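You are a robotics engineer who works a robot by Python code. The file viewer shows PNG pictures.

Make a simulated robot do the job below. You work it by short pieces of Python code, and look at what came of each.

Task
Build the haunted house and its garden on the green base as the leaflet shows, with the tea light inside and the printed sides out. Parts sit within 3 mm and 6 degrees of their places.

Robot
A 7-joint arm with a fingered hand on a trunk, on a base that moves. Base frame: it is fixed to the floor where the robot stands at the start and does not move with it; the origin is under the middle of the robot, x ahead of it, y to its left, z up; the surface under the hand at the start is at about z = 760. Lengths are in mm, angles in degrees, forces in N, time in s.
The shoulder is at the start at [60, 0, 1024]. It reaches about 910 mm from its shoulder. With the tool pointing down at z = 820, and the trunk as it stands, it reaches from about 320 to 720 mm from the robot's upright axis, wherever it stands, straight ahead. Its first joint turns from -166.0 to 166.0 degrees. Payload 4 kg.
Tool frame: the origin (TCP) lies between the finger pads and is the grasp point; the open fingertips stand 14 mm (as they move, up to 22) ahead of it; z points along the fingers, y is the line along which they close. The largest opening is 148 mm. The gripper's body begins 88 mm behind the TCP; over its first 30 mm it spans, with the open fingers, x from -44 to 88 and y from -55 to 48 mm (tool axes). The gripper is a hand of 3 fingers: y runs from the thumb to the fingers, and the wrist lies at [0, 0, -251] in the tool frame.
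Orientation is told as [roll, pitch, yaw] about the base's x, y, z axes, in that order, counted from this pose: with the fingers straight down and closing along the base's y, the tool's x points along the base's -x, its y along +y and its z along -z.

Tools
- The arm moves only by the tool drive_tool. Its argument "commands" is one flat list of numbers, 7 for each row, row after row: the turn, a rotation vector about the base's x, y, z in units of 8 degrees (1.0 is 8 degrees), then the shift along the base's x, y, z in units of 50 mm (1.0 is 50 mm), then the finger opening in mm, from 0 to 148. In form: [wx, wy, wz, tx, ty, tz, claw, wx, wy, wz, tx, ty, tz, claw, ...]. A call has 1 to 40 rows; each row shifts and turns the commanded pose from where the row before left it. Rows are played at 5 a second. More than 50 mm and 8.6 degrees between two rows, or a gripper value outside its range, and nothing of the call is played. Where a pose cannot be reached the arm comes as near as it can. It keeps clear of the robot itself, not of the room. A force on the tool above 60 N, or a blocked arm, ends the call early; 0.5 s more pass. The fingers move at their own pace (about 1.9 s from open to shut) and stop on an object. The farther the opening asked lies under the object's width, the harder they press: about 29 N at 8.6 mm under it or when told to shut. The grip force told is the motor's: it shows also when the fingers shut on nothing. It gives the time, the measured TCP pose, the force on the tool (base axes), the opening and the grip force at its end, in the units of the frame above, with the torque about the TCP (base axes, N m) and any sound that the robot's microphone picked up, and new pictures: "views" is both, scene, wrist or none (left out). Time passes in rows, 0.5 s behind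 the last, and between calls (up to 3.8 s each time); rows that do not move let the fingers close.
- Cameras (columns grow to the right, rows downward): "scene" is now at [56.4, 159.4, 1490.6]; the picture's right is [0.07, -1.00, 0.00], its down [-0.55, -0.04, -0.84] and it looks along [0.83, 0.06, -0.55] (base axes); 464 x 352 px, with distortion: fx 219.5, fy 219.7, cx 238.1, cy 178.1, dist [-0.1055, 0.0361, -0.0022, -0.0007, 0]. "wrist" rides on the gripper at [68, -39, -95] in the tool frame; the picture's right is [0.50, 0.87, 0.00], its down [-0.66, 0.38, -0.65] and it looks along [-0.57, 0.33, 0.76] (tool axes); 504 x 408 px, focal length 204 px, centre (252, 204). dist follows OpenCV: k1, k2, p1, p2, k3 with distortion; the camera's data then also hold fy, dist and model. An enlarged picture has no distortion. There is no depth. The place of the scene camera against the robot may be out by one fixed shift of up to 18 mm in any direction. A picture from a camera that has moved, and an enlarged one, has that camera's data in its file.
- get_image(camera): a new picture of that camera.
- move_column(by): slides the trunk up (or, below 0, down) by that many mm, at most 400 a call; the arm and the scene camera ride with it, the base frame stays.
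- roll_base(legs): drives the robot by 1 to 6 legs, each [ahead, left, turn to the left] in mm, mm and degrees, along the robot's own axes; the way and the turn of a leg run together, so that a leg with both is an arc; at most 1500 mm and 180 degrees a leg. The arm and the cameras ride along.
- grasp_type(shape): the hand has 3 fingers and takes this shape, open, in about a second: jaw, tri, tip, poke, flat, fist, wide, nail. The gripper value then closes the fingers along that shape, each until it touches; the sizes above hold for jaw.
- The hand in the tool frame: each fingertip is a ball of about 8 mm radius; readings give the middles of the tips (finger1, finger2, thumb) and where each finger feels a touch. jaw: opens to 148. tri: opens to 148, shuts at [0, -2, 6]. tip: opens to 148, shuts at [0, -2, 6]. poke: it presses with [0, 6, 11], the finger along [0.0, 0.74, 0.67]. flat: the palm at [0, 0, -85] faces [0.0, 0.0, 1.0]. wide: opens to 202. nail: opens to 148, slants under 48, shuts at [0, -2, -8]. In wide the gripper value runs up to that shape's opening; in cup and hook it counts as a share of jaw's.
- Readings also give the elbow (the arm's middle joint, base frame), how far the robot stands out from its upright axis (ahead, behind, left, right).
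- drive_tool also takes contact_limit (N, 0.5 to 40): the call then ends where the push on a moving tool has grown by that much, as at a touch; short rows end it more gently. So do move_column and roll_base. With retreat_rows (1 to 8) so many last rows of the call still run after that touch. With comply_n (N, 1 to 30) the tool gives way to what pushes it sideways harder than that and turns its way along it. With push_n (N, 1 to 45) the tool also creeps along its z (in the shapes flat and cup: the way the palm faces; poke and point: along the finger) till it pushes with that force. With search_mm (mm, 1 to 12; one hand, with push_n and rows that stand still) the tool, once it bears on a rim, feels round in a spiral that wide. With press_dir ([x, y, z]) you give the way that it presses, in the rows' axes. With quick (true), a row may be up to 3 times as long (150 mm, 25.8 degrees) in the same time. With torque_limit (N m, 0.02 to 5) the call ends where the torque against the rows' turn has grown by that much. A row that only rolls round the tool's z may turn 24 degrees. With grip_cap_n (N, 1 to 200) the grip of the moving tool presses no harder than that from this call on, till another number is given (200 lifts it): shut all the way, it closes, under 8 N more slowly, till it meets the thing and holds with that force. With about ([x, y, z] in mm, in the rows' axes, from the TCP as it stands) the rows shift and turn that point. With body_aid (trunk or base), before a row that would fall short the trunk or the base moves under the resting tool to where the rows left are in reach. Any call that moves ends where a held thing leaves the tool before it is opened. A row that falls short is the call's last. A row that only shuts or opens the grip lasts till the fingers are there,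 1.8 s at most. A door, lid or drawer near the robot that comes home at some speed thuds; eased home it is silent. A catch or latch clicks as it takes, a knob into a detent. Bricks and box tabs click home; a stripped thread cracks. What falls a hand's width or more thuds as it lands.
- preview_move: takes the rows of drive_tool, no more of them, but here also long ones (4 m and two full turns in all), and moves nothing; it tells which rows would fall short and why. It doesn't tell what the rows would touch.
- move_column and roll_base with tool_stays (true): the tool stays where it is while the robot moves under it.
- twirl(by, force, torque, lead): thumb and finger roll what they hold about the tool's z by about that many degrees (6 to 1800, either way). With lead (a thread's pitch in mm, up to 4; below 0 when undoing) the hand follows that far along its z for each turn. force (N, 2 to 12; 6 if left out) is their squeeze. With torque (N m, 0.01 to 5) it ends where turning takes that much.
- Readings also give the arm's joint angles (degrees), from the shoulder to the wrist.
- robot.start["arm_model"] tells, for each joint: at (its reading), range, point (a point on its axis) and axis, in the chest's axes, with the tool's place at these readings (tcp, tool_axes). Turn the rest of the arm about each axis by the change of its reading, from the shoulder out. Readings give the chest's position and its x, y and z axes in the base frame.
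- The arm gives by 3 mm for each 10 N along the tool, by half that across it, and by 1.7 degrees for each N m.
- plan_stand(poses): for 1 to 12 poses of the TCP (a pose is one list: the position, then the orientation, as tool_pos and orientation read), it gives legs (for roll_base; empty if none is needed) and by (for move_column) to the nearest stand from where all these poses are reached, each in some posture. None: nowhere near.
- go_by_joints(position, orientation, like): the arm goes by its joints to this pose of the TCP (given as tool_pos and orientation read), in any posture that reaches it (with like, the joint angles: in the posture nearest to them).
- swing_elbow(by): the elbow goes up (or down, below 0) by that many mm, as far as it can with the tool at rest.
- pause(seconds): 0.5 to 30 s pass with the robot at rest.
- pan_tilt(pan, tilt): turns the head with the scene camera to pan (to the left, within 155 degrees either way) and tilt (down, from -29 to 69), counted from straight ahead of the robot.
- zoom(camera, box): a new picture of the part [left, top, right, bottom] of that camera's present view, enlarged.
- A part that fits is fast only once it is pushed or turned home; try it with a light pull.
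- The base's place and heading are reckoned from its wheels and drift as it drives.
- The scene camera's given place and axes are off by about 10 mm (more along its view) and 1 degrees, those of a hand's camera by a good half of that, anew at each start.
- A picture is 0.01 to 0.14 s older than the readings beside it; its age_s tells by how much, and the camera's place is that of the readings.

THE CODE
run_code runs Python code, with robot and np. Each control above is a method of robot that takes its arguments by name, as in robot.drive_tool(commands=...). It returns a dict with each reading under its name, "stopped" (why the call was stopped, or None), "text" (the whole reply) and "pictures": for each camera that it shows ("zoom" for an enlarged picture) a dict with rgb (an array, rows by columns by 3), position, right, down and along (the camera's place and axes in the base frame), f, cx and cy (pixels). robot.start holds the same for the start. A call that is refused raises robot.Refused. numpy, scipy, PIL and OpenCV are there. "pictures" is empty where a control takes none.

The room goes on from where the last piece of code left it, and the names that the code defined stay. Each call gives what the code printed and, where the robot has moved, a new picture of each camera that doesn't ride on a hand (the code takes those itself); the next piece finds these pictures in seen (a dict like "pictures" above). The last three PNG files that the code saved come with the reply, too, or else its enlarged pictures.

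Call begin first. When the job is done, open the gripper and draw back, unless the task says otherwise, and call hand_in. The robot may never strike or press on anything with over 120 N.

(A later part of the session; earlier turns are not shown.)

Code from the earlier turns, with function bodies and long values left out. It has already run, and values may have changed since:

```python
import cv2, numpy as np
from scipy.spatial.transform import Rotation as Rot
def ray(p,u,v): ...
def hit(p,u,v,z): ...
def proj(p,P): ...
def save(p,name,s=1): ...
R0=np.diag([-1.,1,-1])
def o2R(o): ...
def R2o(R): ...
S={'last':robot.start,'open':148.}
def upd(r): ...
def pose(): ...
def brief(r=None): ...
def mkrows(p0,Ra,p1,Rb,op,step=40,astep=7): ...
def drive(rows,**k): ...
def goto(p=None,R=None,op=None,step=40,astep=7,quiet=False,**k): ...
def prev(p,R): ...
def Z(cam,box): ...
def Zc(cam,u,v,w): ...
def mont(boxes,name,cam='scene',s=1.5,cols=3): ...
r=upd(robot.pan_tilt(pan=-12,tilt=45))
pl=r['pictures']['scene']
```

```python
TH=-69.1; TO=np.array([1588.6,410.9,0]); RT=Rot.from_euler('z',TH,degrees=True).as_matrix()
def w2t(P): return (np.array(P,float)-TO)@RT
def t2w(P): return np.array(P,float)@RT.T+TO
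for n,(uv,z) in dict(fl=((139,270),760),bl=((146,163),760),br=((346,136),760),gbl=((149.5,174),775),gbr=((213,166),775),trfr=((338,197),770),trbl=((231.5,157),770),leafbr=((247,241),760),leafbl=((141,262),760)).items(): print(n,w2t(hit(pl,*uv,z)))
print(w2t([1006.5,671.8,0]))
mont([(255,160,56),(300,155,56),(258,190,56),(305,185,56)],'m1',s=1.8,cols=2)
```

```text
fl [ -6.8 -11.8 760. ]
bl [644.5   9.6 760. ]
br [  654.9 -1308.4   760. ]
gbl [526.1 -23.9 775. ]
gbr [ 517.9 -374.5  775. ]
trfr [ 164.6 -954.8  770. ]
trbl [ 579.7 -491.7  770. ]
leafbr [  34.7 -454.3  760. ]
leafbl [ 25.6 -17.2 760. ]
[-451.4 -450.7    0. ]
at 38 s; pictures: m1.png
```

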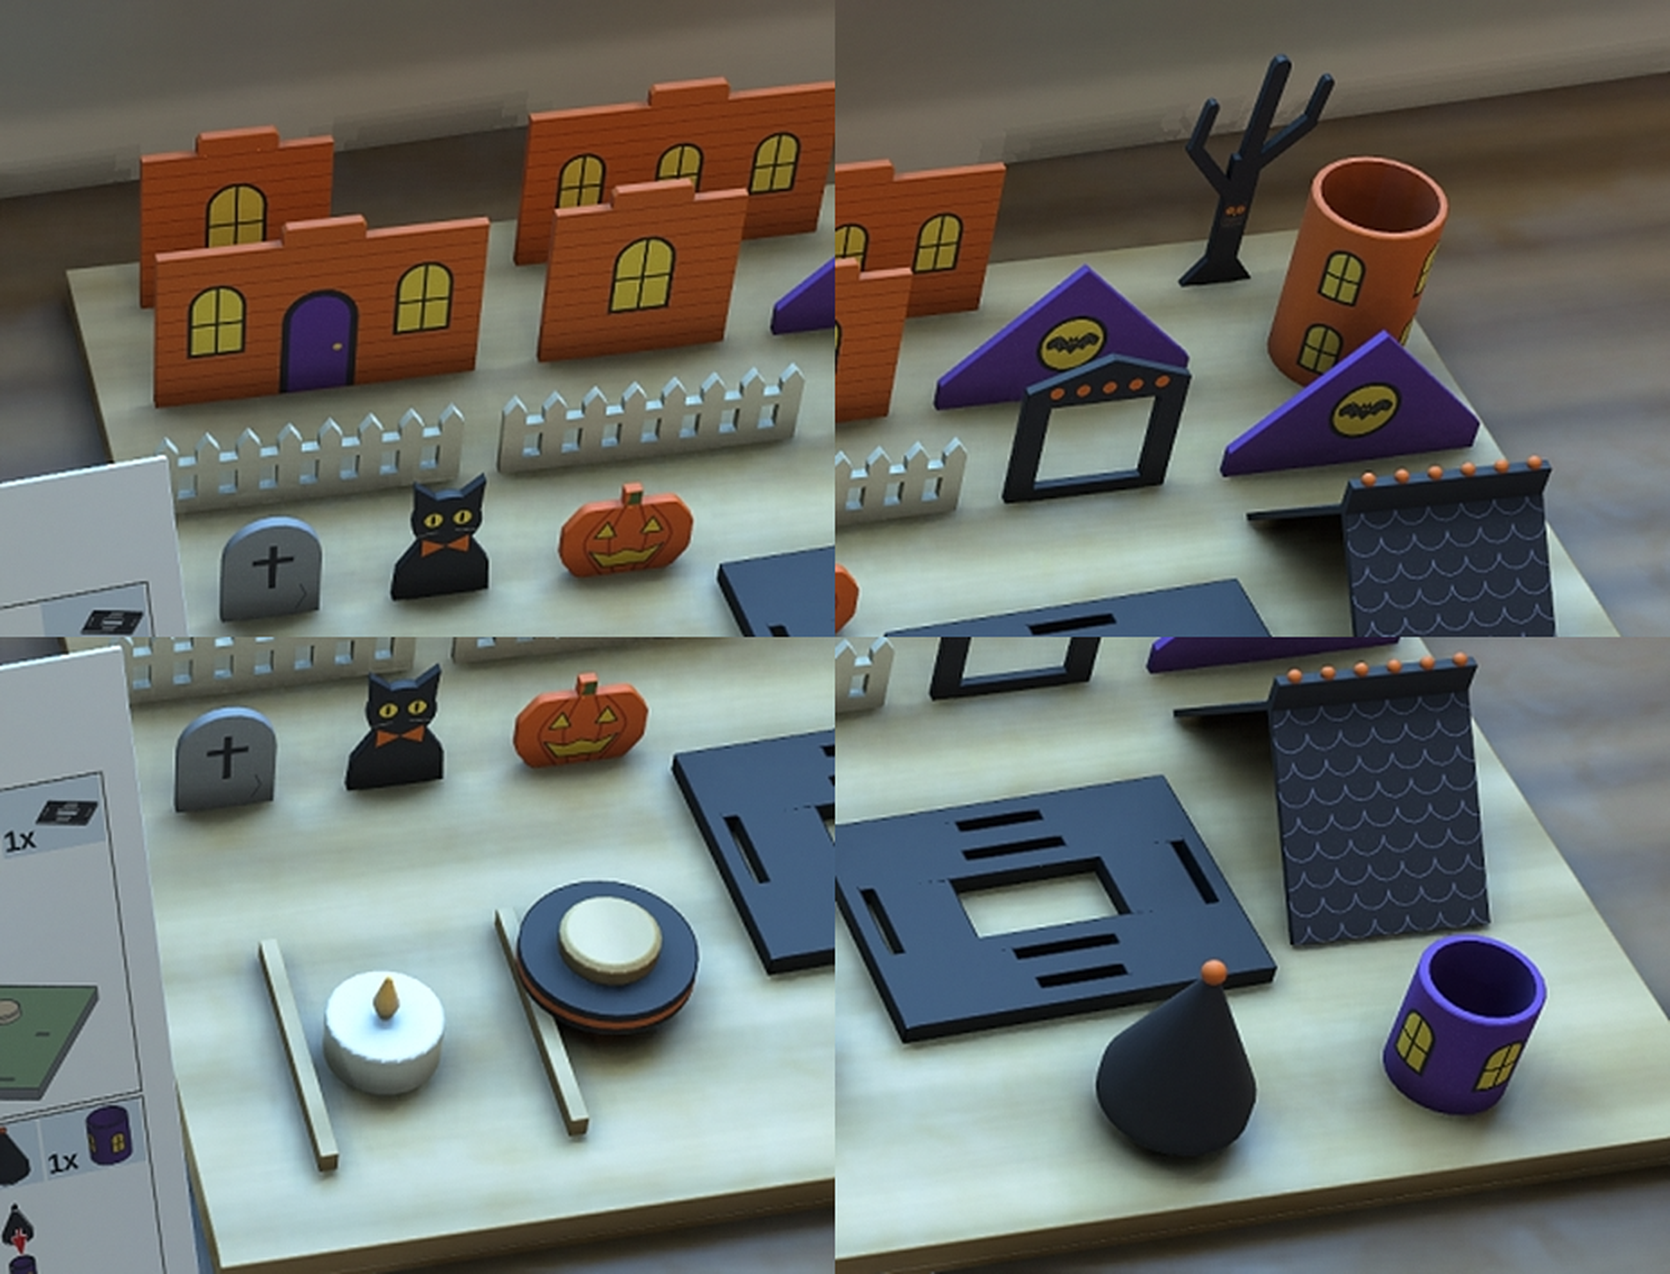

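```python
def ps_(pts,yaw=90,pitch=0):
    poses=[list(map(float,t2w(p)))+list(map(float,R2o(RT@o2R([0,pitch,0])@R0@o2R([0,0,yaw])))) for p in pts]
    r=robot.plan_stand(poses=poses); print(pts,yaw,r['text'].replace('\n','; '))
    return r
for p in ([495,-145,850],[450,-145,850],[400,-145,850],[300,-145,820],[550,-550,840],[550,-900,840],[480,-550,840]):
    ps_([p])
```

```text
[[495, -145, 850]] 90 legs: None; by: None
[[450, -145, 850]] 90 legs: None; by: None
[[400, -145, 850]] 90 legs: None; by: None
[[300, -145, 820]] 90 legs: [[150.0, 75.0, 0.0]]; by: 0.0
[[550, -550, 840]] 90 legs: None; by: None
[[550, -900, 840]] 90 legs: None; by: None
[[480, -550, 840]] 90 legs: None; by: None
at 38 s; pictures: scene
```

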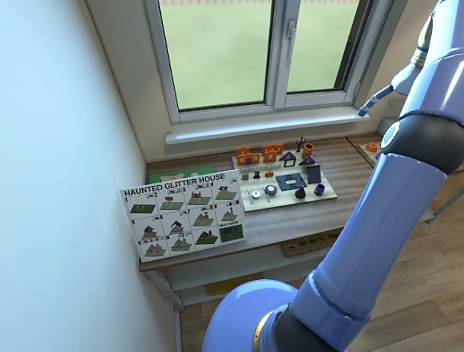

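```python
def TR(az=0,tilt=0,spin=0):
    # tool orientation in table frame: fingers lean by tilt toward azimuth az; spin about own axis
    Rz=lambda a:Rot.from_euler('z',a,degrees=True).as_matrix()
    Ry=lambda a:Rot.from_euler('y',a,degrees=True).as_matrix()
    return Rz(az)@Ry(-tilt)@Rz(-az)@Rz(spin)@R0
def ps_(pts,R):
    poses=[list(map(float,t2w(p)))+list(map(float,R2o(RT@R))) for p in pts]
    r=robot.plan_stand(poses=poses); print(pts,R[:,2].round(2).tolist(),r['text'].replace('\n','; '))
    return r
for X in (380,400,420,440,460): ps_([[X,-700,840]],TR(0,0,90))
for t in (15,25,35,45,60): ps_([[495,-145,850]],TR(15,t,90))
for t in (15,25,35,45,60): ps_([[550,-550,850]],TR(0,t,90))
```

```text
[[380, -700, 840]] [0.0, 0.0, -1.0] legs: [[150.0, -225.0, 0.0]]; by: 0.0
[[400, -700, 840]] [0.0, 0.0, -1.0] legs: None; by: None
[[420, -700, 840]] [0.0, 0.0, -1.0] legs: None; by: None
[[440, -700, 840]] [0.0, 0.0, -1.0] legs: None; by: None
[[460, -700, 840]] [0.0, 0.0, -1.0] legs: None; by: None
[[495, -145, 850]] [0.25, 0.07, -0.97] legs: None; by: None
[[495, -145, 850]] [0.41, 0.11, -0.91] legs: None; by: None
[[495, -145, 850]] [0.55, 0.15, -0.82] legs: [[150.0, 75.0, 0.0]]; by: -100.0
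[[495, -145, 850]] [0.68, 0.18, -0.71] legs: [[150.0, 75.0, 0.0]]; by: -100.0
[[495, -145, 850]] [0.84, 0.22, -0.5] legs: [[150.0, 75.0, 0.0]]; by: -100.0
[[550, -550, 850]] [0.26, 0.0, -0.97] legs: None; by: None
[[550, -550, 850]] [0.42, 0.0, -0.91] legs: None; by: None
[[550, -550, 850]] [0.57, 0.0, -0.82] legs: None; by: None
[[550, -550, 850]] [0.71, 0.0, -0.71] legs: [[150.0, -75.0, 0.0]]; by: -100.0
[[550, -550, 850]] [0.87, 0.0, -0.5] legs: [[150.0, -75.0, 0.0]]; by: -100.0
at 38 s; pictures: scene
```

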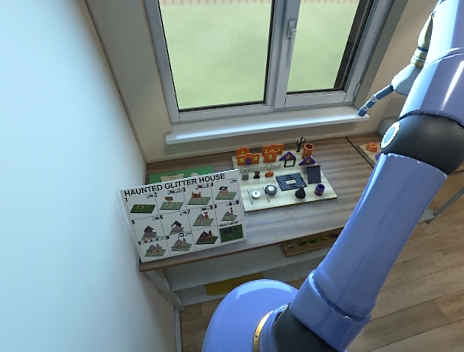

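```python
def tpose():
    p,R=pose(); return w2t(p), RT.T@R
def tgo(p=None,R=None,**k):
    return goto(None if p is None else t2w(p), None if R is None else RT@R, **k)
def tprev(p,R): return prev(t2w(p),RT@R)
def rob():
    x,y,h=S['last']['robot x, y, heading']; return w2t([x,y,0])[:2], h-TH
print(tpose(),rob())
tprev([-450,-950,1150],TR(0,0,-30))
```

```text
(array([ -26.6, -825.2, 1287. ]), array([[-1., -0., -0.],
       [-0.,  1.,  0.],
       [ 0.,  0., -1.]])) (array([-451.8, -450.9]), -0.20000000000000284)
every row is in reach
fingertips at the last pose, as now bent (base frame): [[592.0, 556.0, 1145.0], [569.0, 416.0, 1145.0], [459.0, 505.0, 1145.0]]
at 38 s; pictures: scene
```

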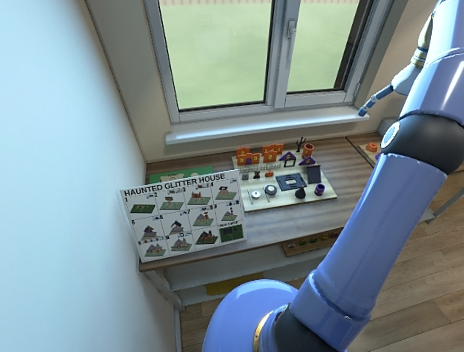

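```python
r=tgo([-480,-1000,1100],TR(0,0,0)); print(r['joint angles'],r['stands out'])
tprev([-480,-1050,900],TR(0,0,30))
def W():
    r=robot.get_image(camera='wrist'); return r['pictures']['wrist']
def SC():
    r=robot.get_image(camera='scene'); return r['pictures']['scene']
w=W(); save(w,'w',2)
```

```text
t 41.8 pos [482.9, 503.3, 1102.2] ori [0.2, -0.1, -69.0] F [-0.5, 0.0, -0.8] T [0.0, -0.01, 0.03] open 147.9 grip 0.0 stop None {}
[122.3, 43.3, 42.3, 67.1, -28.0, 79.5, -173.1] [261.0, 323.0, 323.0, 639.0]
would fall short: row 1 (row 1: joint 7 at its end (1 is at the shoulder); short by 79.0 mm and 11.0 degrees; another posture of the arm reaches the last pose; with body_aid the robot looks for a place from which the rows are in reach)
fingertips at the last pose, as now bent (base frame): [[408.0, 561.0, 892.0], [518.0, 471.0, 892.0], [385.0, 420.0, 892.0]]
at 42 s; pictures: scene, w.png
```

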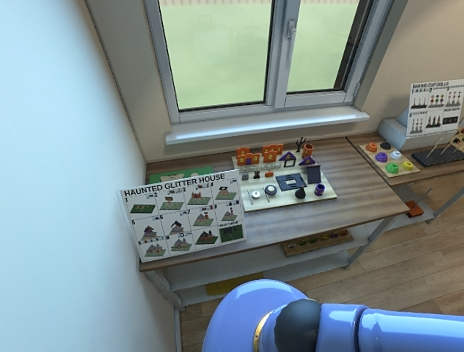

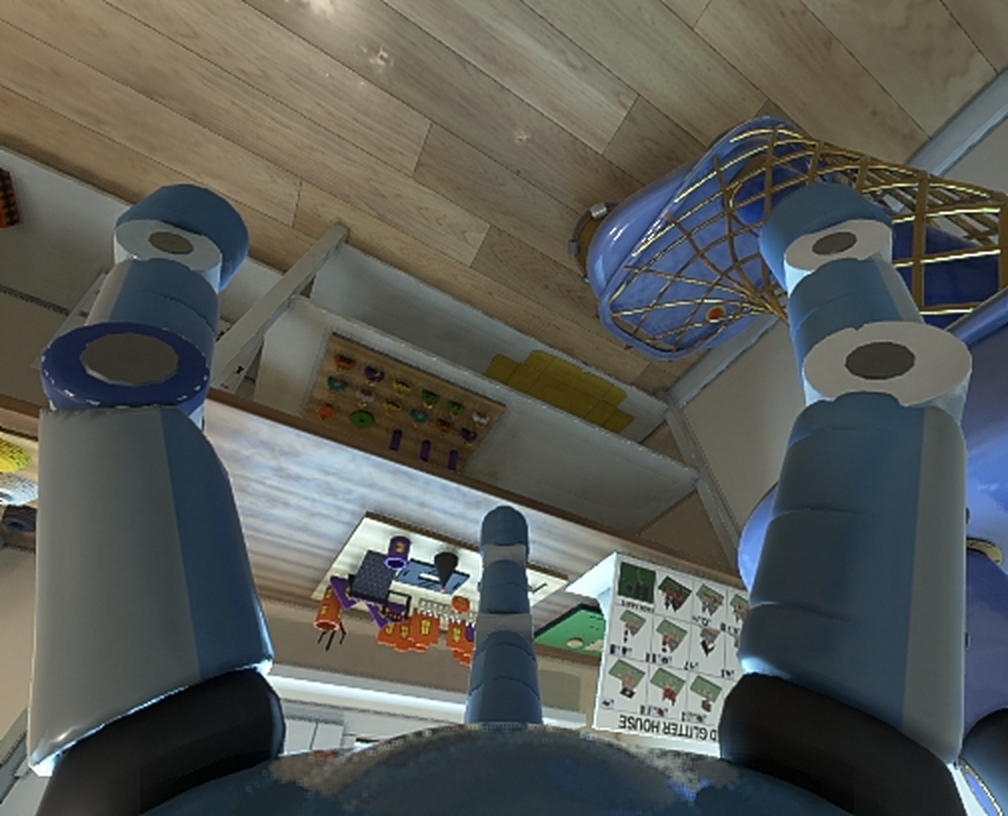

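```python
def th(p,u,v,z): return w2t(hit(p,u,v,z))
def tri(obs):
    A=np.zeros((3,3));b=np.zeros(3)
    rs=[ray(p,u,v) for p,u,v in obs]
    for o,r in rs:
        M=np.eye(3)-np.outer(r,r);A+=M;b+=M@o
    X=np.linalg.solve(A,b)
    return w2t(X), np.array([np.linalg.norm(np.cross(X-o,r)) for o,r in rs])
print('legs',th(w,172,113,0),th(w,334,200,0))
for z in (100,200,300): print('basefront',z,th(w,328,179,z),th(w,301,158,z))
print('wheel',th(w,285,125,50))
s=seen['scene']
print('leaf top right',tri([(w,297,364),(s,237.5,169.5)]))
print('leaf bot right',tri([(w,308,276),(s,247,241)]))
print('tray fr',tri([(w,183,256),(s,338,197)]))
a=Zc('wrist',320,140,130); save(a,'a',1.5)
a=Zc('scene',260,270,200); save(a,'b',1.5)
```

```text
legs [  -13.5 -1242.5     0. ] [-1.2  3.7  0. ]
basefront 100 [-156.7 -244.5  100. ] [-187.6 -490.   100. ]
basefront 200 [-192.5 -316.8  200. ] [-220.6 -539.9  200. ]
basefront 300 [-228.4 -389.1  300. ] [-253.6 -589.8  300. ]
wheel [-286.7 -671.6   50. ]
leaf top right (array([ 177.7, -439.2, 1026. ]), array([14.3, 14.3]))
leaf bot right (array([  22.2, -448.7,  756.8]), array([13.8, 13.8]))
tray fr (array([ 153. , -945.1,  757.8]), array([19.6, 19.6]))
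at 42 s; pictures: a.png, b.png
```

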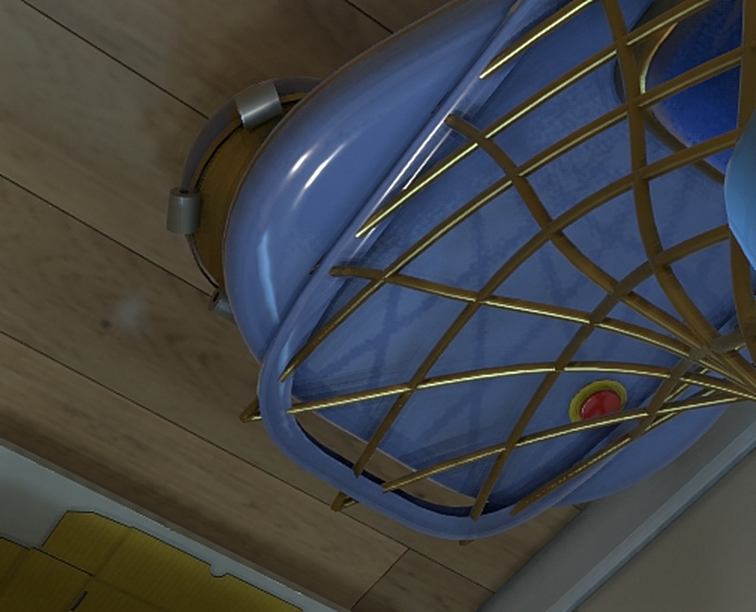

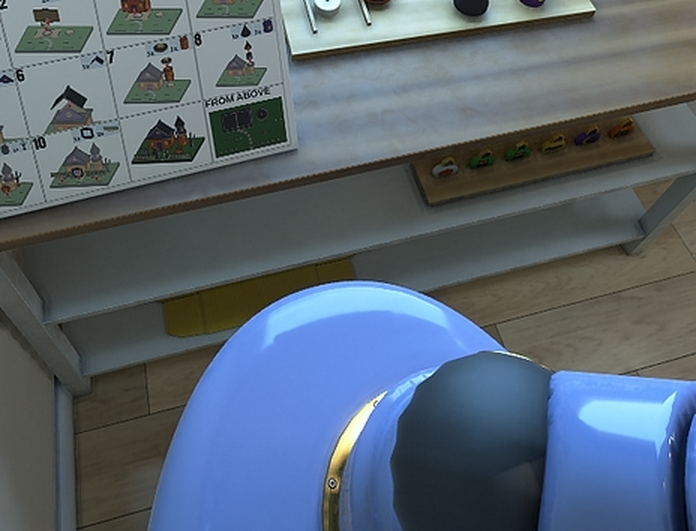

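```python
for z in (880,930,980): print(z, th(s,262,279,z))
def spin_by(deg,op=None,**k):
    # roll about the tool's own z, (positive = counter-clockwise seen from above when pointing down)
    p,R=pose(); ax=-R[:,2]
    n=int(np.ceil(abs(deg)/20)); op=S['open'] if op is None else op; S['open']=op
    r=drive([list(ax*deg/n/8)+[0,0,0,op]]*n,**k); return r
r=spin_by(-295,op=20); brief(); print(r['joint angles'],r['fingertips'])
r=tgo([-330,-1000,850]); print(r['joint angles'],r['fingertips'],r['stands out'])
w2=W(); save(w2,'w',2)
r=upd(robot.pan_tilt(pan=-80,tilt=45)); save(r['pictures']['scene'],'s',1.5)
```

```text
880 [-172.6 -450.8  880. ]
930 [-189.1 -441.8  930. ]
980 [-205.5 -432.8  980. ]
t 45.3 pos [482.9, 502.8, 1100.7] ori [-0.2, -0.1, -4.8] F [-0.2, 0.2, 0.7] T [0.02, 0.02, 0.01] open 18.4 grip 0.1 stop None {}
[89.7, 38.7, -17.1, 66.9, 11.2, 76.0, 99.7] [[15.2, 8.5, 5.9], [-15.1, 9.5, 6.7], [0.6, -17.9, 5.2]]
t 47.3 pos [536.4, 362.2, 849.2] ori [-0.2, -0.1, -4.4] F [0.2, -0.2, 0.0] T [-0.02, 0.0, 0.05] open 18.4 grip 0.1 stop None {}
[75.9, 57.6, -12.7, 79.1, 15.4, 45.0, 111.5] [[15.2, 8.5, 5.9], [-15.1, 9.5, 6.7], [0.6, -17.9, 5.2]] [261.0, 323.0, 323.0, 657.0]
at 49 s; pictures: scene, w.png, s.png
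```

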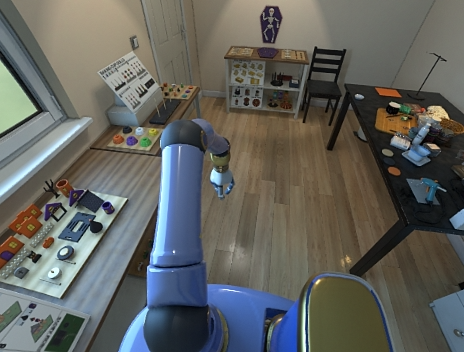

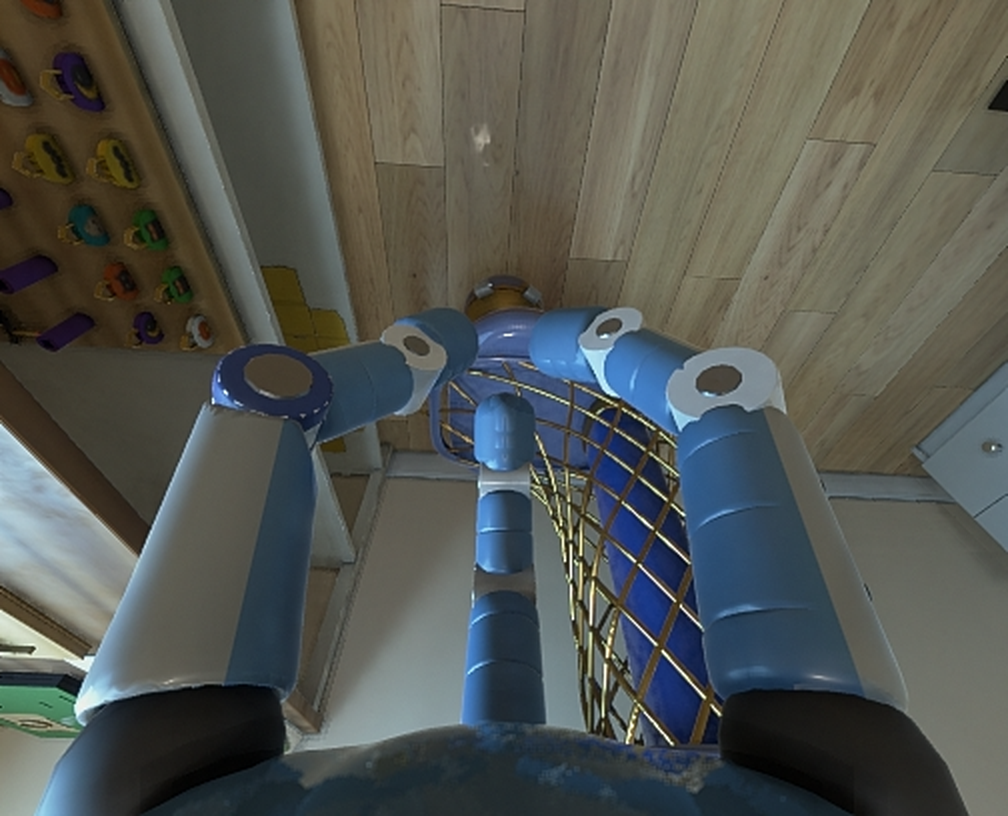

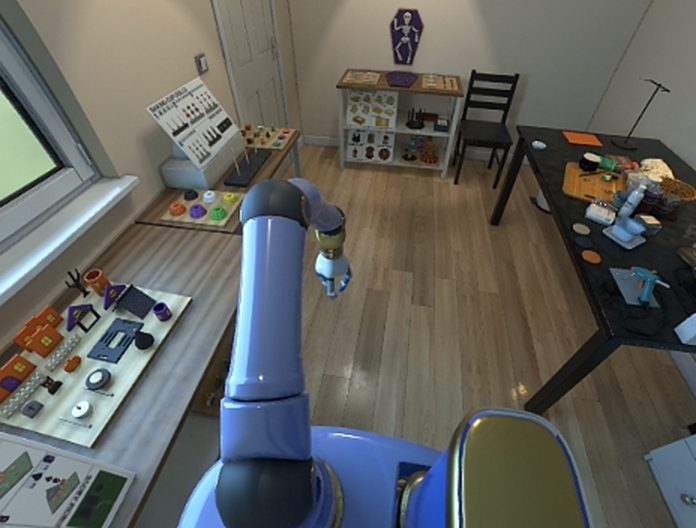

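```python
for z in (200,250,300,350): print('skirt',z,th(w2,215,210,z),th(w,328,179,z))
print('wheel',th(w2,233,153,60))
print('shelf low',[th(w2,160,60,z) for z in (100,150,200)], 'shelf up',[th(w2,105,80,z) for z in (400,450,500)],'top',th(w2,35,225,760))
p,R=tpose()
Rn=Rot.from_euler('x',45,degrees=True).as_matrix()@R
print(Rn[:,2])
tprev([-280,-880,930],Rn)
```

```text
skirt 200 [-197.2 -381.9  200. ] [-192.5 -316.8  200. ]
skirt 250 [-205.8 -428.7  250. ] [-210.4 -353.   250. ]
skirt 300 [-214.4 -475.6  300. ] [-228.4 -389.1  300. ]
skirt 350 [-223.  -522.4  350. ] [-246.3 -425.3  350. ]
wheel [-270.7 -624.6   60. ]
shelf low [array([ -18.8, -968.1,  100. ]), array([ -36.9, -974.6,  150. ]), array([ -55.1, -981.1,  200. ])] shelf up [array([   6.9, -957.7,  400. ]), array([ -23.7, -968.7,  450. ]), array([ -54.3, -979.7,  500. ])] top [ -58.8 -859.8  760. ]
[ 0.   0.7 -0.7]
every row is in reach
fingertips at the last pose, as now bent (base frame): [[659.0, 371.0, 919.0], [682.0, 366.0, 938.0], [672.0, 343.0, 920.0]]
at 49 s; pictures: scene
```

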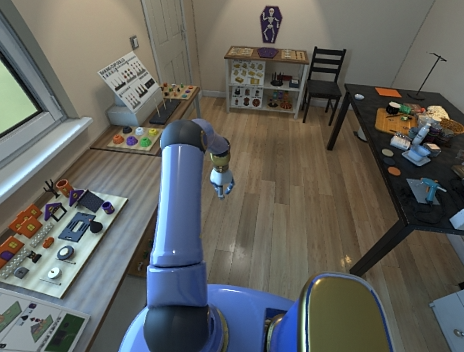

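```python
r=tgo([-280,-880,930],Rn,op=148); w3=W(); save(w3,'w',2)
r=upd(robot.pan_tilt(pan=-70,tilt=55)); 
uv=proj(r['pictures']['scene'],pose()[0])[0]; print(uv)
a=Zc('scene',uv[0],uv[1]-20,110); save(a,'a',1.5)
```

```text
t 50.9 pos [665.3, 359.6, 930.2] ori [22.4, -39.7, -12.7] F [-0.9, 1.3, -0.2] T [-0.01, 0.02, -0.02] open 146.0 grip 0.0 stop None {}
[233.8 161.6]
at 52 s; pictures: scene, w.png, a.png
```

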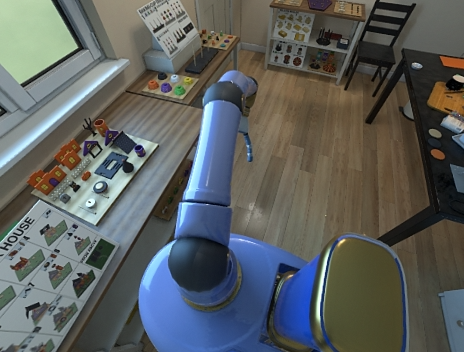

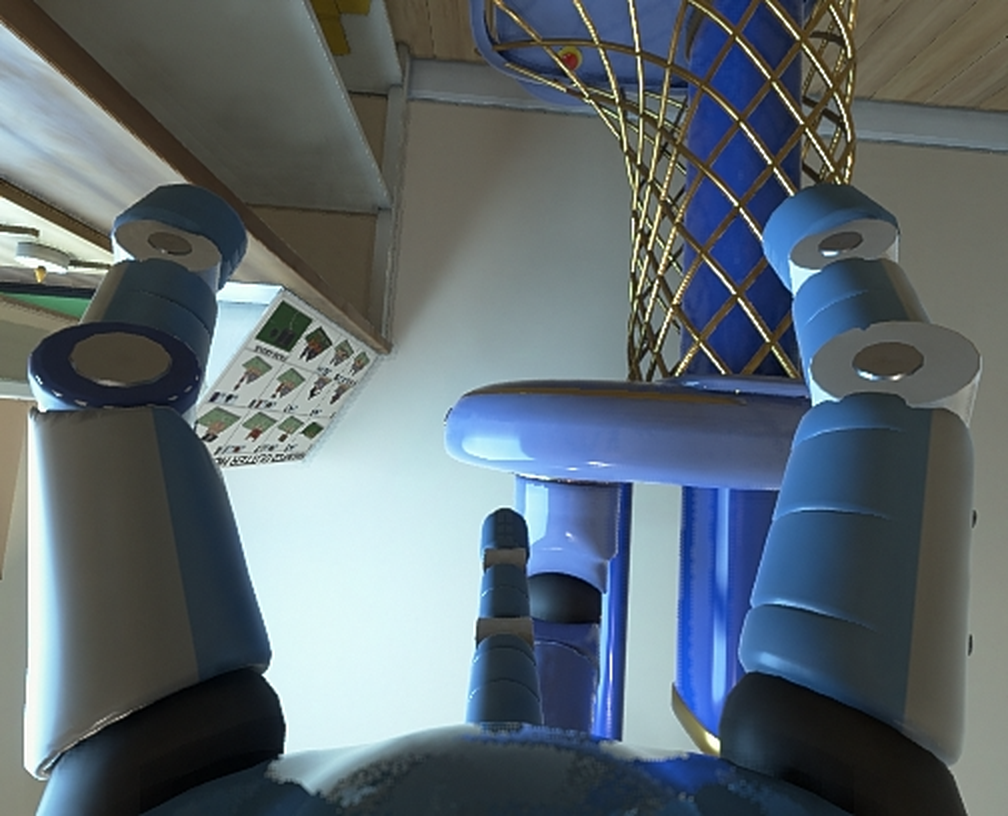

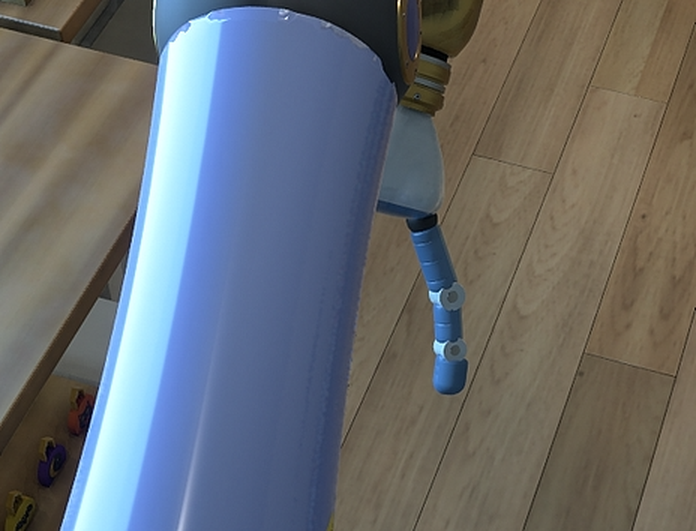

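```python
def hitp(p,u,v,ax,val):
    o,r=ray(p,u,v); o=w2t(o); r=r@RT
    return o+r*(val-o[ax])/r[ax]
for n,uv in dict(front=(222.5,212),under=(250,191),top=(250,236),skirt=(237,12),skirt2=(245,32)).items(): print(n,hitp(w3,*uv,1,-451))
print('edge',th(w3,193,177,760),th(w3,8,22,760), th(w3,140,143,760))
print(tri([(w3,140,143),(w,308,276)]), tri([(w3,201,22),(w,334,200),(w2,193,222)]))
```

```text
front [-225.  -451.   925.5]
under [-294.8 -451.   863.4]
top [-303.  -451.   984.5]
skirt [-221.7 -451.   340.4]
skirt2 [-249.3 -451.   400.2]
edge [-41.2 -58.6 760. ] [ -26.3 -796.7  760. ] [   2.5 -465.2  760. ]
(array([  12.5, -443.4,  751.4]), array([1.7, 1.7])) (array([  37.9,   87.9, -138.4]), array([21.2, 31.3, 10.3]))
at 52 s; pictures: none, as the robot has not moved
```

```python
r=tgo([-280,-950,1060],TR(0,0,65),quiet=True)
r=spin_by(205); 
r=tgo([30,-800,1060],TR(0,0,-90)); print(r['joint angles'])
r=upd(robot.roll_base(legs=[[112,-170,0.2]])); brief(); print(rob(),tpose()[0],r['stands out'],r['chest position'])
r=upd(robot.pan_tilt(pan=-5,tilt=52)); 
w=W(); save(w,'w',2)
```

```text
t 58.8 pos [850.3, 96.9, 1058.3] ori [0.0, 0.1, -159.6] F [0.3, -0.2, -0.1] T [-0.03, -0.04, -0.01] open 146.5 grip 0.0 stop None {}
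[58.2, 40.8, 30.7, 74.5, -20.7, 70.1, -26.3]
t 60.6 pos [736.5, -69.6, 1059.5] ori [0.2, 0.1, -159.4] F [-0.5, -0.4, 0.4] T [0.01, -0.01, -0.03] open 146.5 grip 0.1 stop None {}
(array([-337.6, -617.4]), 0.19999999999998863) [ 144.9 -967.4 1059.5] [534.0, 353.0, 313.0, 435.0] [891.1, 503.5, 1152.8]
at 62 s; pictures: scene, w.png
```

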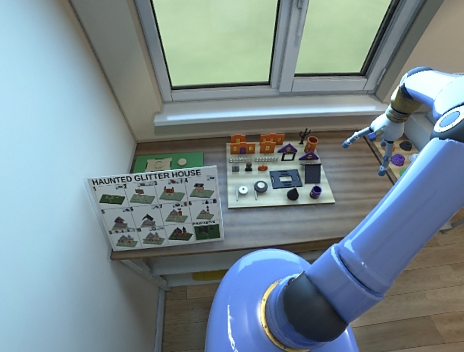

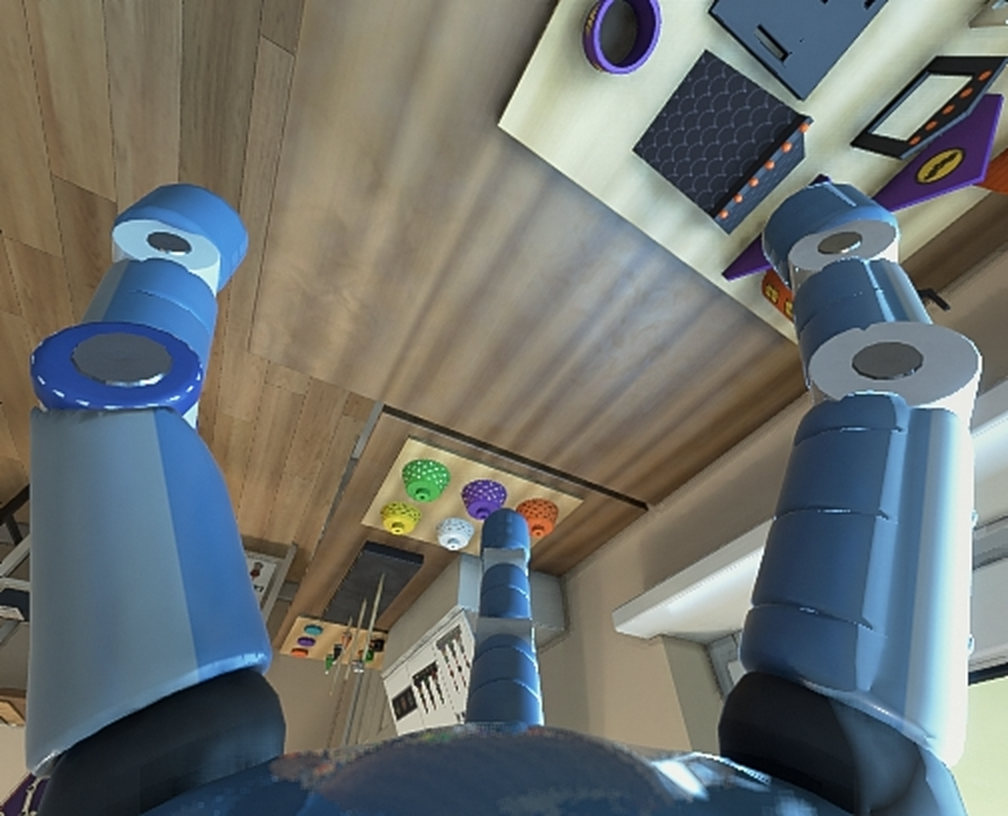

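```python
p,R=pose()
Mc=R.T@np.array([w['right'],w['down'],w['along']]).T; pc=R.T@(np.array(w['position'])-p)
print(np.round(Mc,4).tolist(),pc, {k:w[k] for k in w if k!='rgb'})
def viewpose(C,R,dist,uv=(252,120)):
    d=Mc@np.array([(uv[0]-252)/204,(uv[1]-204)/204,1]); d/=np.linalg.norm(d)
    return np.array(C)-R@(pc+d*dist)
C=[330,-740,790]
cal=[]
plan=[(0,0,-90,330),(0,20,-90,330),(0,15,-45,320),(0,0,-10,330),(0,20,20,330),(90,15,-20,340),(-90,15,-60,360),(0,25,-135,320),(0,5,-135,360),(0,25,-180,330),(45,20,-180,360),(0,30,-215,360),(0,15,-150,330)]
for az,t,sp,d in plan:
    R=TR(az,t,sp); P=viewpose(C,R,d); wr=P-251*R[:,2]
    print(az,t,sp,P,wr,np.linalg.norm(wr-[-277,-617,1153]).round())
```

```text
[[0.5011, -0.6545, -0.5662], [0.8653, 0.3797, 0.327], [0.0011, -0.6539, 0.7566]] [ 67.7 -37.9 -93.9] {'position': array([ 787.4,   -9.2, 1152.9]), 'right': array([ 0.8, -0.6,  0. ]), 'down': array([-0.5, -0.6,  0.7]), 'along': array([-0.4, -0.5, -0.8]), 'f': 203.8, 'cx': 252.0, 'cy': 204.0, 'age_s': 0.022}
0 0 -90 [ 315.8 -717.2 1009.2] [ 315.8 -717.2 1260.2] 611.0
0 20 -90 [ 241.7 -717.2  991.1] [ 155.9 -717.2 1227. ] 450.0
0 15 -45 [ 253.4 -734.7  986.5] [ 188.5 -734.7 1229. ] 486.0
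0 0 -10 [ 305.  -750.  1009.2] [ 305.  -750.  1260.2] 607.0
0 20 20 [ 239.4 -761.1  990.3] [ 153.6 -761.1 1226.1] 460.0
90 15 -20 [ 300.6 -805.  1009.3] [ 300.6 -870.  1251.7] 638.0
-90 15 -60 [ 298.1 -659.  1024.7] [ 298.1 -594.1 1267.1] 587.0
0 25 -135 [ 246.2 -716.9  982.3] [ 140.1 -716.9 1209.8] 433.0
0 5 -135 [ 317.  -704.7 1037.4] [ 295.1 -704.7 1287.5] 594.0
0 25 -180 [ 258.1 -725.8  998.3] [ 152.  -725.8 1225.8] 449.0
45 20 -180 [ 299.7 -782.5 1034.8] [ 239.  -843.2 1270.6] 576.0
0 30 -215 [ 237.6 -742.3 1022.6] [ 112.1 -742.3 1240. ] 418.0
0 15 -150 [ 285.5 -716.3 1005. ] [ 220.6 -716.3 1247.4] 516.0
at 62 s; pictures: none, as the robot has not moved
```

```python
import time,pickle
def snap(boxes=((105,0,399,238),)):
    r=robot.get_image(camera='wrist'); w=r['pictures']['wrist']
    d=dict(full=w,z=[Z('wrist',b) for b in boxes],read={k:v for k,v in S['last'].items() if k not in('pictures',)})
    return d
t0=time.time()
for az,t,sp,d in plan:
    R=TR(az,t,sp); P=viewpose(C,R,d)
    r=tgo(P,R,quiet=True)
    upd(robot.pause(seconds=0.5))
    sn=snap(); cal.append(sn)
    p,Rw=pose(); w=sn['full']
    print(tpose()[0]-P,Rw.T@(np.array(w['position'])-p), Rot.from_matrix((Rw.T@np.array([w['right'],w['down'],w['along']]).T)@Mc.T).as_rotvec(degrees=True).round(2).tolist(),S['last']['joint angles'])
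print(time.time()-t0)
save(np.vstack([np.hstack([c['z'][0]['rgb'] for c in cal[i:i+4]]) for i in (0,4,8)]),'m',0.9)
```

```text
[ 1.  -1.5 -0.8] [ 68.4 -38.6 -94.8] [-0.02, 0.07, 0.07] [23.6, 54.1, 29.2, 58.9, -24.5, 72.5, 2.3]
[-2.3  0.3  1. ] [ 68.3 -38.2 -94.2] [-0.09, 0.14, 0.28] [37.1, 31.2, 30.4, 107.6, -24.7, 27.1, 7.5]
[ 2.5  0.1 -0.1] [ 68.1 -38.  -94.1] [0.02, 0.05, 0.09] [44.6, 40.5, 42.2, 97.9, -36.2, 39.9, -31.7]
[ 0.9 -0.2 -0.4] [ 68.4 -38.4 -94.6] [-0.11, 0.05, -0.04] [34.4, 57.6, 46.6, 60.9, -39.4, 75.7, -73.6]
[-1.3 -1.   0.1] [ 65.7 -38.3 -95.5] [0.16, -0.01, 0.12] [59.9, 43.3, 56.1, 104.8, -51.0, 37.3, -89.4]
[0.2 1.6 1.5] [ 67.3 -37.6 -93.3] [0.03, 0.09, -0.03] [40.6, 65.6, 49.5, 45.8, -29.7, 84.2, -78.8]
[-1.4  0.3 -0.8] [ 67.8 -36.7 -95.2] [-0.01, 0.02, 0.09] [15.2, 48.9, 31.6, 69.2, -40.1, 73.3, -8.0]
[ 0.7 -0.8 -1.4] [ 66.9 -39.2 -94.1] [0.02, 0.1, 0.12] [32.2, 30.3, 22.7, 111.3, -17.7, 16.7, 45.9]
[ 0.  -1.   0.8] [ 69.2 -38.5 -94.6] [-0.13, 0.09, 0.09] [21.2, 46.5, 22.7, 65.7, -17.2, 65.8, 45.9]
[ 0.1 -0.5  0.3] [ 69.  -40.7 -92.6] [-0.01, -0.05, 0.08] [27.2, 29.1, 16.1, 107.7, -4.9, 19.8, 79.9]
[-2.3  1.6 -1.9] [ 68.9 -41.1 -94.6] [-0.18, -0.11, -0.0] [37.7, 44.7, 23.8, 73.0, 2.2, 56.8, 67.5]
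[ 2.8 -0.7  1.5] [ 67.8 -40.7 -95.2] [-0.05, 0.06, 0.09] [32.2, 23.0, 16.7, 114.2, 10.0, 15.0, 98.0]
[-0.3  0.7 -0.3] [ 67.6 -38.9 -94.8] [-0.08, 0.09, 0.13] [26.9, 36.8, 22.2, 91.2, -17.1, 40.1, 61.5]
54.27286958694458
at 93 s; pictures: scene, m.png
```

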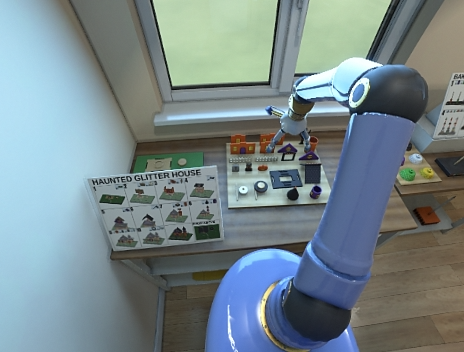

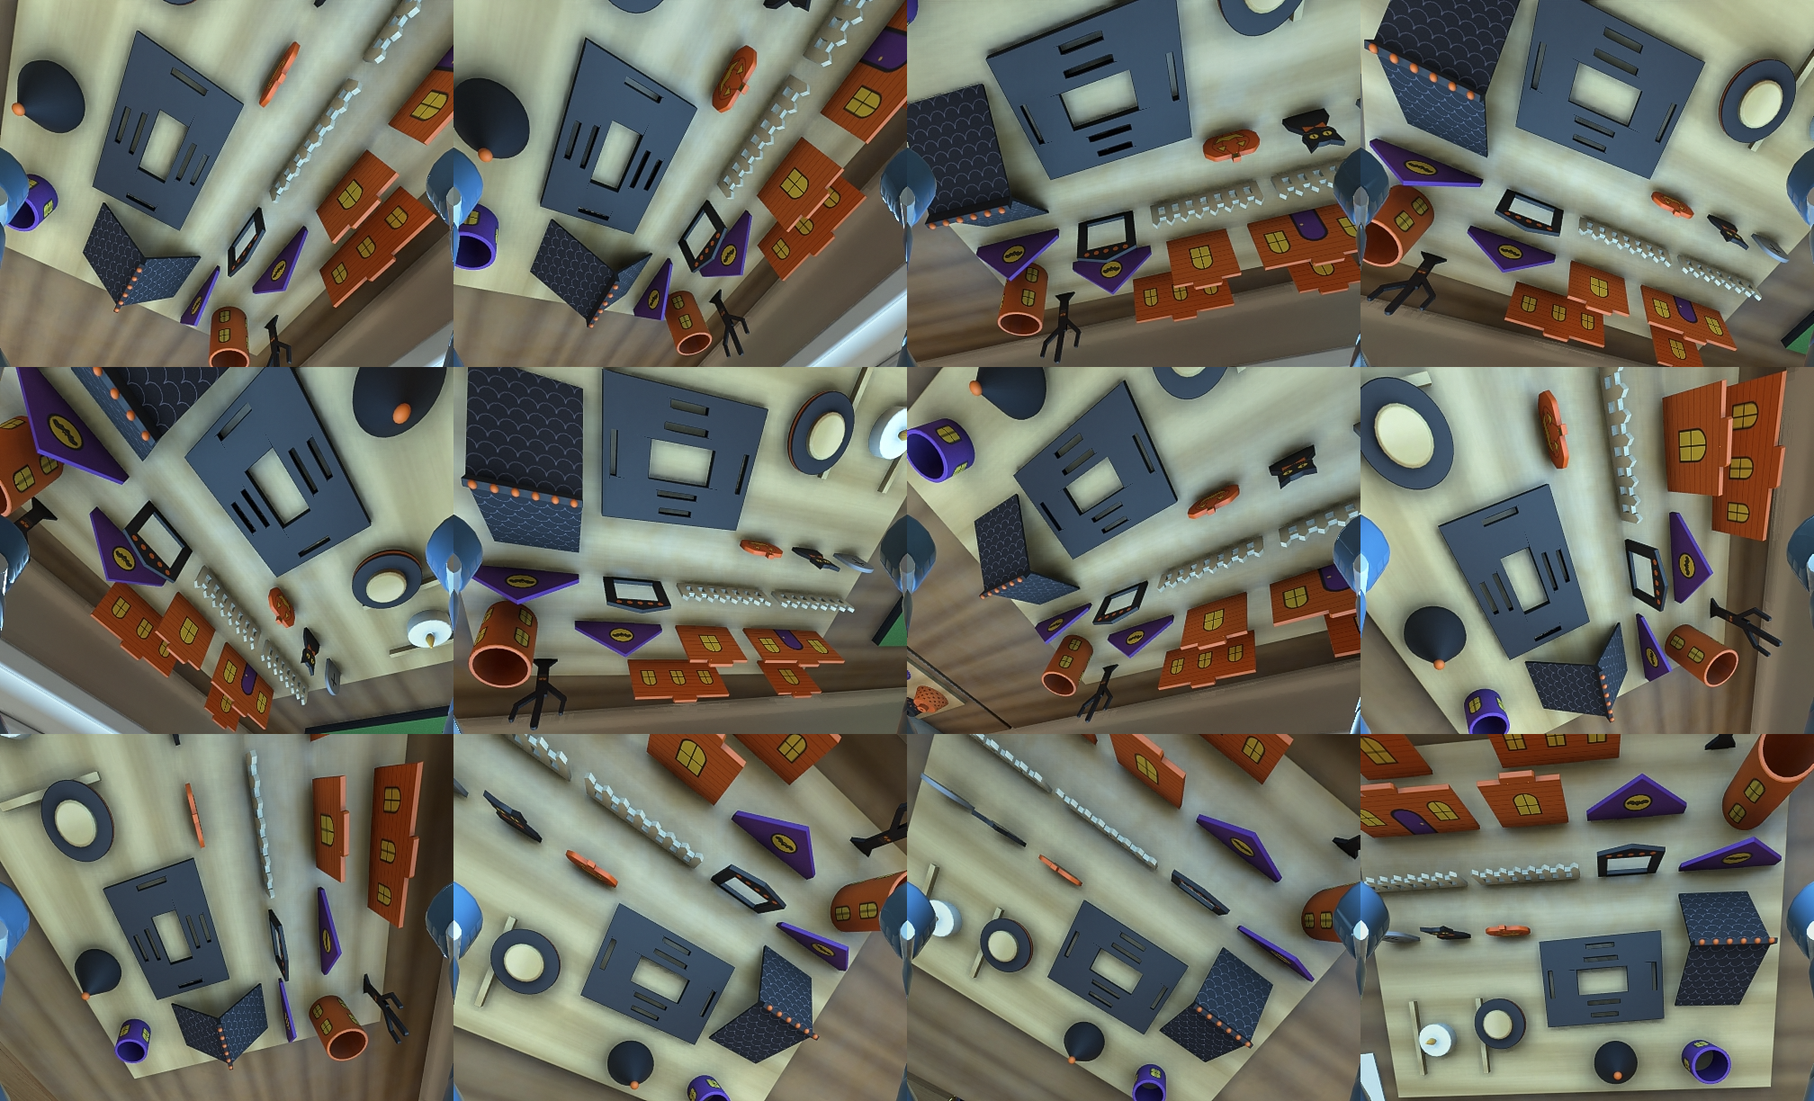

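```python
from scipy.optimize import least_squares
def camT(p):
    # camera centre and axes (columns right, down, along) in table frame
    return w2t(p['position']), RT.T@np.array([p['right'],p['down'],p['along']],float).T
print({k:(np.array(v).tolist()) for k,v in cal[0]['z'][0].items() if k!='rgb'})
print({k:(np.array(v).tolist()) for k,v in cal[0]['full'].items() if k!='rgb'})
sift=cv2.SIFT_create(contrastThreshold=0.015)
feats=[]
for c in cal:
    F=[]
    z=c['z'][0]
    g=cv2.cvtColor(z['rgb'],cv2.COLOR_RGB2GRAY)
    m=np.full(g.shape,255,np.uint8); m[140:,:50]=0; m[140:,-50:]=0
    k,d=sift.detectAndCompute(g,m)
    xy=np.array([[(q.pt[0]-0.25-z['cx'])/z['f'],(q.pt[1]-0.25-z['cy'])/z['f'],1] for q in k])
    d=np.sqrt(d/d.sum(1,keepdims=True))
    feats.append((xy,d,np.array([q.size for q in k])))
print([len(f[0]) for f in feats])
def cor(o,Rc,x): return o+Rc@x[:3], Rc@Rot.from_rotvec(x[3:6],degrees=True).as_matrix()
cams=[camT(c['z'][0]) for c in cal]
M=[]
for i in range(len(cal)):
    for j in range(i+1,len(cal)):
        D=2-2*feats[i][1]@feats[j][1].T
        a=D.argmin(1); b=D.argmin(0); s=np.sort(D,1)
        for k in range(len(a)):
            if b[a[k]]==k and s[k,0]<0.55*s[k,1] and feats[i][2][k]<12: M.append((i,j,k,a[k]))
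M=np.array(M); print(len(M))
xi=np.array([feats[i][0][k] for i,j,k,l in M]); xj=np.array([feats[j][0][l] for i,j,k,l in M])
def epi(x,per=None):
    cc=[cor(o,Rc,x) for o,Rc in cams]
    if per is not None: cc=[(o+per[n,:3],Rot.from_rotvec(per[n,3:],degrees=True).as_matrix()@Rc) for n,(o,Rc) in enumerate(cc)]
    O=np.array([c[0] for c in cc]); RR=np.array([c[1] for c in cc])
    a=np.einsum('nij,nj->ni',RR[M[:,0]],xi); b=np.einsum('nij,nj->ni',RR[M[:,1]],xj)
    t=O[M[:,1]]-O[M[:,0]]
    e=np.einsum('ni,ni->n',np.cross(a,b),t)
    return e/np.sqrt((np.cross(t,a)**2).sum(1)+(np.cross(t,b)**2).sum(1))*350
sol=least_squares(epi,np.zeros(6),loss='soft_l1',f_scale=0.5)
sol=least_squares(epi,sol.x,loss='cauchy',f_scale=0.5)
print(sol.x.round(2).tolist(),np.median(abs(epi(np.zeros(6)))),np.median(abs(epi(sol.x))))
```

```text
{'position': [1080.4, -80.8, 1103.1], 'right': [0.7783, -0.6279, -0.001], 'down': [-0.4743, -0.5889, 0.6543], 'along': [-0.4115, -0.5087, -0.7563], 'f': 349.4, 'cx': 252.0, 'cy': 349.7, 'age_s': 0.028}
{'position': [1080.4, -80.8, 1103.1], 'right': [0.7783, -0.6279, -0.001], 'down': [-0.4743, -0.5889, 0.6543], 'along': [-0.4115, -0.5087, -0.7563], 'f': 203.8, 'cx': 252.0, 'cy': 204.0, 'age_s': 0.028}
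[399, 441, 402, 474, 428, 530, 507, 427, 368, 366, 347, 431, 379]
2347
[-0.08, 11.45, -11.82, -0.0, 0.33, -0.92] 2.9571068690256337 1.0164018903775092
at 93 s; pictures: none, as the robot has not moved
```

```python
# track the commanded pose
def resync():
    p,R=pose(); S['cp']=p; S['cR']=R
def drive(rows,**k):
    r=None
    for i in range(0,len(rows),40):
        ch=rows[i:i+40]
        r=upd(robot.drive_tool(commands=[float(x) for row in ch for x in row],**k))
        for row in ch:
            S['cp']=S['cp']+np.array(row[3:6])*50; S['cR']=Rot.from_rotvec(np.array(row[:3])*8,degrees=True).as_matrix()@S['cR']
        if r['stopped']:
            resync(); break
    p,R=pose()
    if np.linalg.norm(p-S['cp'])>6: print('OFF COMMAND',w2t(p)-w2t(S['cp']),r['text'][:400]); resync()
    return r
def goto(p=None,R=None,op=None,step=40,astep=7,quiet=False,**k):
    p0,Ra=S['cp'],S['cR']
    if p is None: p=p0
    if R is None: R=Ra
    if op is None: op=S['open']
    S['open']=op
    r=drive(mkrows(p0,Ra,p,R,op,step,astep),**k)
    if not quiet or r['stopped']: brief(r)
    return r
def brief(r=None):
    r=r or S['last']
    print('t',r['t'],'T-pos',w2t(r['tool_pos']),'F',np.array(r['force'])@RT,'Tq',(np.array(r['torque'])@RT).round(2).tolist(),'open',r['opening'],'grip',r['finger_force'],'stop',r['stopped'], {k:r[k] for k in r if 'sound' in k or 'touch' in k or 'hear' in k})
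resync()
def snap(boxes=((105,0,399,238),)):
    r=robot.get_image(camera='wrist'); w=r['pictures']['wrist']
    d=dict(full=w,z=[Z('wrist',b) for b in boxes],read={k:v for k,v in S['last'].items() if k not in('pictures',)},cp=S['cp'].copy(),cR=S['cR'].copy())
    return d
plan2=[([300,-620,1050],TR(0,10,-100)),([300,-760,950],TR(0,10,-100)),([170,-680,930],TR(0,10,-100)),([380,-640,950],TR(0,10,-100)),([330,-560,960],TR(0,10,-100)),
([330,-720,1130],TR(0,10,-100)),([200,-720,960],TR(0,10,-30)),([300,-860,960],TR(0,10,-30)),([300,-600,980],TR(0,10,-30)),([150,-760,1100],TR(0,10,-30)),([250,-850,960],TR(0,0,30)),([300,-700,940],TR(0,0,30))]
for P,R in plan2:
    r=tgo(P,R,quiet=True)
    upd(robot.pause(seconds=0.5))
    sn=snap(); cal.append(sn)
    p,Rw=pose(); w=sn['full']
    print(tpose()[0]-P, w2t(np.array(w['position'])-S['cR']@[68,-39,-95])-P, Rot.from_matrix(Rw@S['cR'].T).as_rotvec(degrees=True).round(2).tolist(),S['last']['chest position'])
```

```text
[ 1.4 -0.2  1.5] [1.3 0.6 0.4] [0.32, 0.19, -0.14] [891.5, 505.1, 1153.0]
[-0.8 -3.8  1.5] [ 0.5 -2.3  0.5] [0.24, 0.08, -0.04] [891.4, 505.1, 1153.0]
[-3.3 -1.5 -1.8] [-2.2 -2.  -1.8] [0.24, 0.08, -0.04] [891.4, 505.2, 1153.5]
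[-1.  -2.8  0.7] [-0.7 -1.8  0.5] [0.32, 0.19, -0.14] [891.5, 505.0, 1153.5]
[-1.  -3.4  0.3] [-0.1 -2.6 -0. ] [0.22, 0.17, -0.14] [891.5, 505.1, 1153.5]
[ 0.  -2.9  0.5] [ 0.9 -0.1  0.2] [0.26, -0.02, -0.14] [891.4, 505.1, 1153.0]
[-0.4 -2.2  0.9] [1.3 0.5 2.1] [0.3, 0.29, -0.07] [891.4, 505.1, 1152.5]
[ 1.  -2.4  2.7] [ 1.6 -0.3  1.1] [-0.08, 0.45, 0.01] [891.4, 505.0, 1152.5]
[-0.3  0.1 -1. ] [ 1.9  1.  -0.8] [-0.08, 0.45, 0.01] [891.5, 505.1, 1152.9]
[-3.2 -0.8 -0.2] [-0.1  0.2 -1.7] [0.02, 0.44, 0.02] [891.4, 505.2, 1153.1]
[-2.  -1.8 -1.2] [-0.5 -0.1 -1.2] [-0.2, -0.09, -0.1] [891.7, 505.0, 1152.8]
[ 1.5  1.3 -1.4] [ 2.   1.6 -2.1] [-0.14, -0.01, -0.0] [891.7, 505.0, 1152.3]
at 119 s; pictures: scene, 193_zoom.png, 197_zoom.png, 201_zoom.png
```

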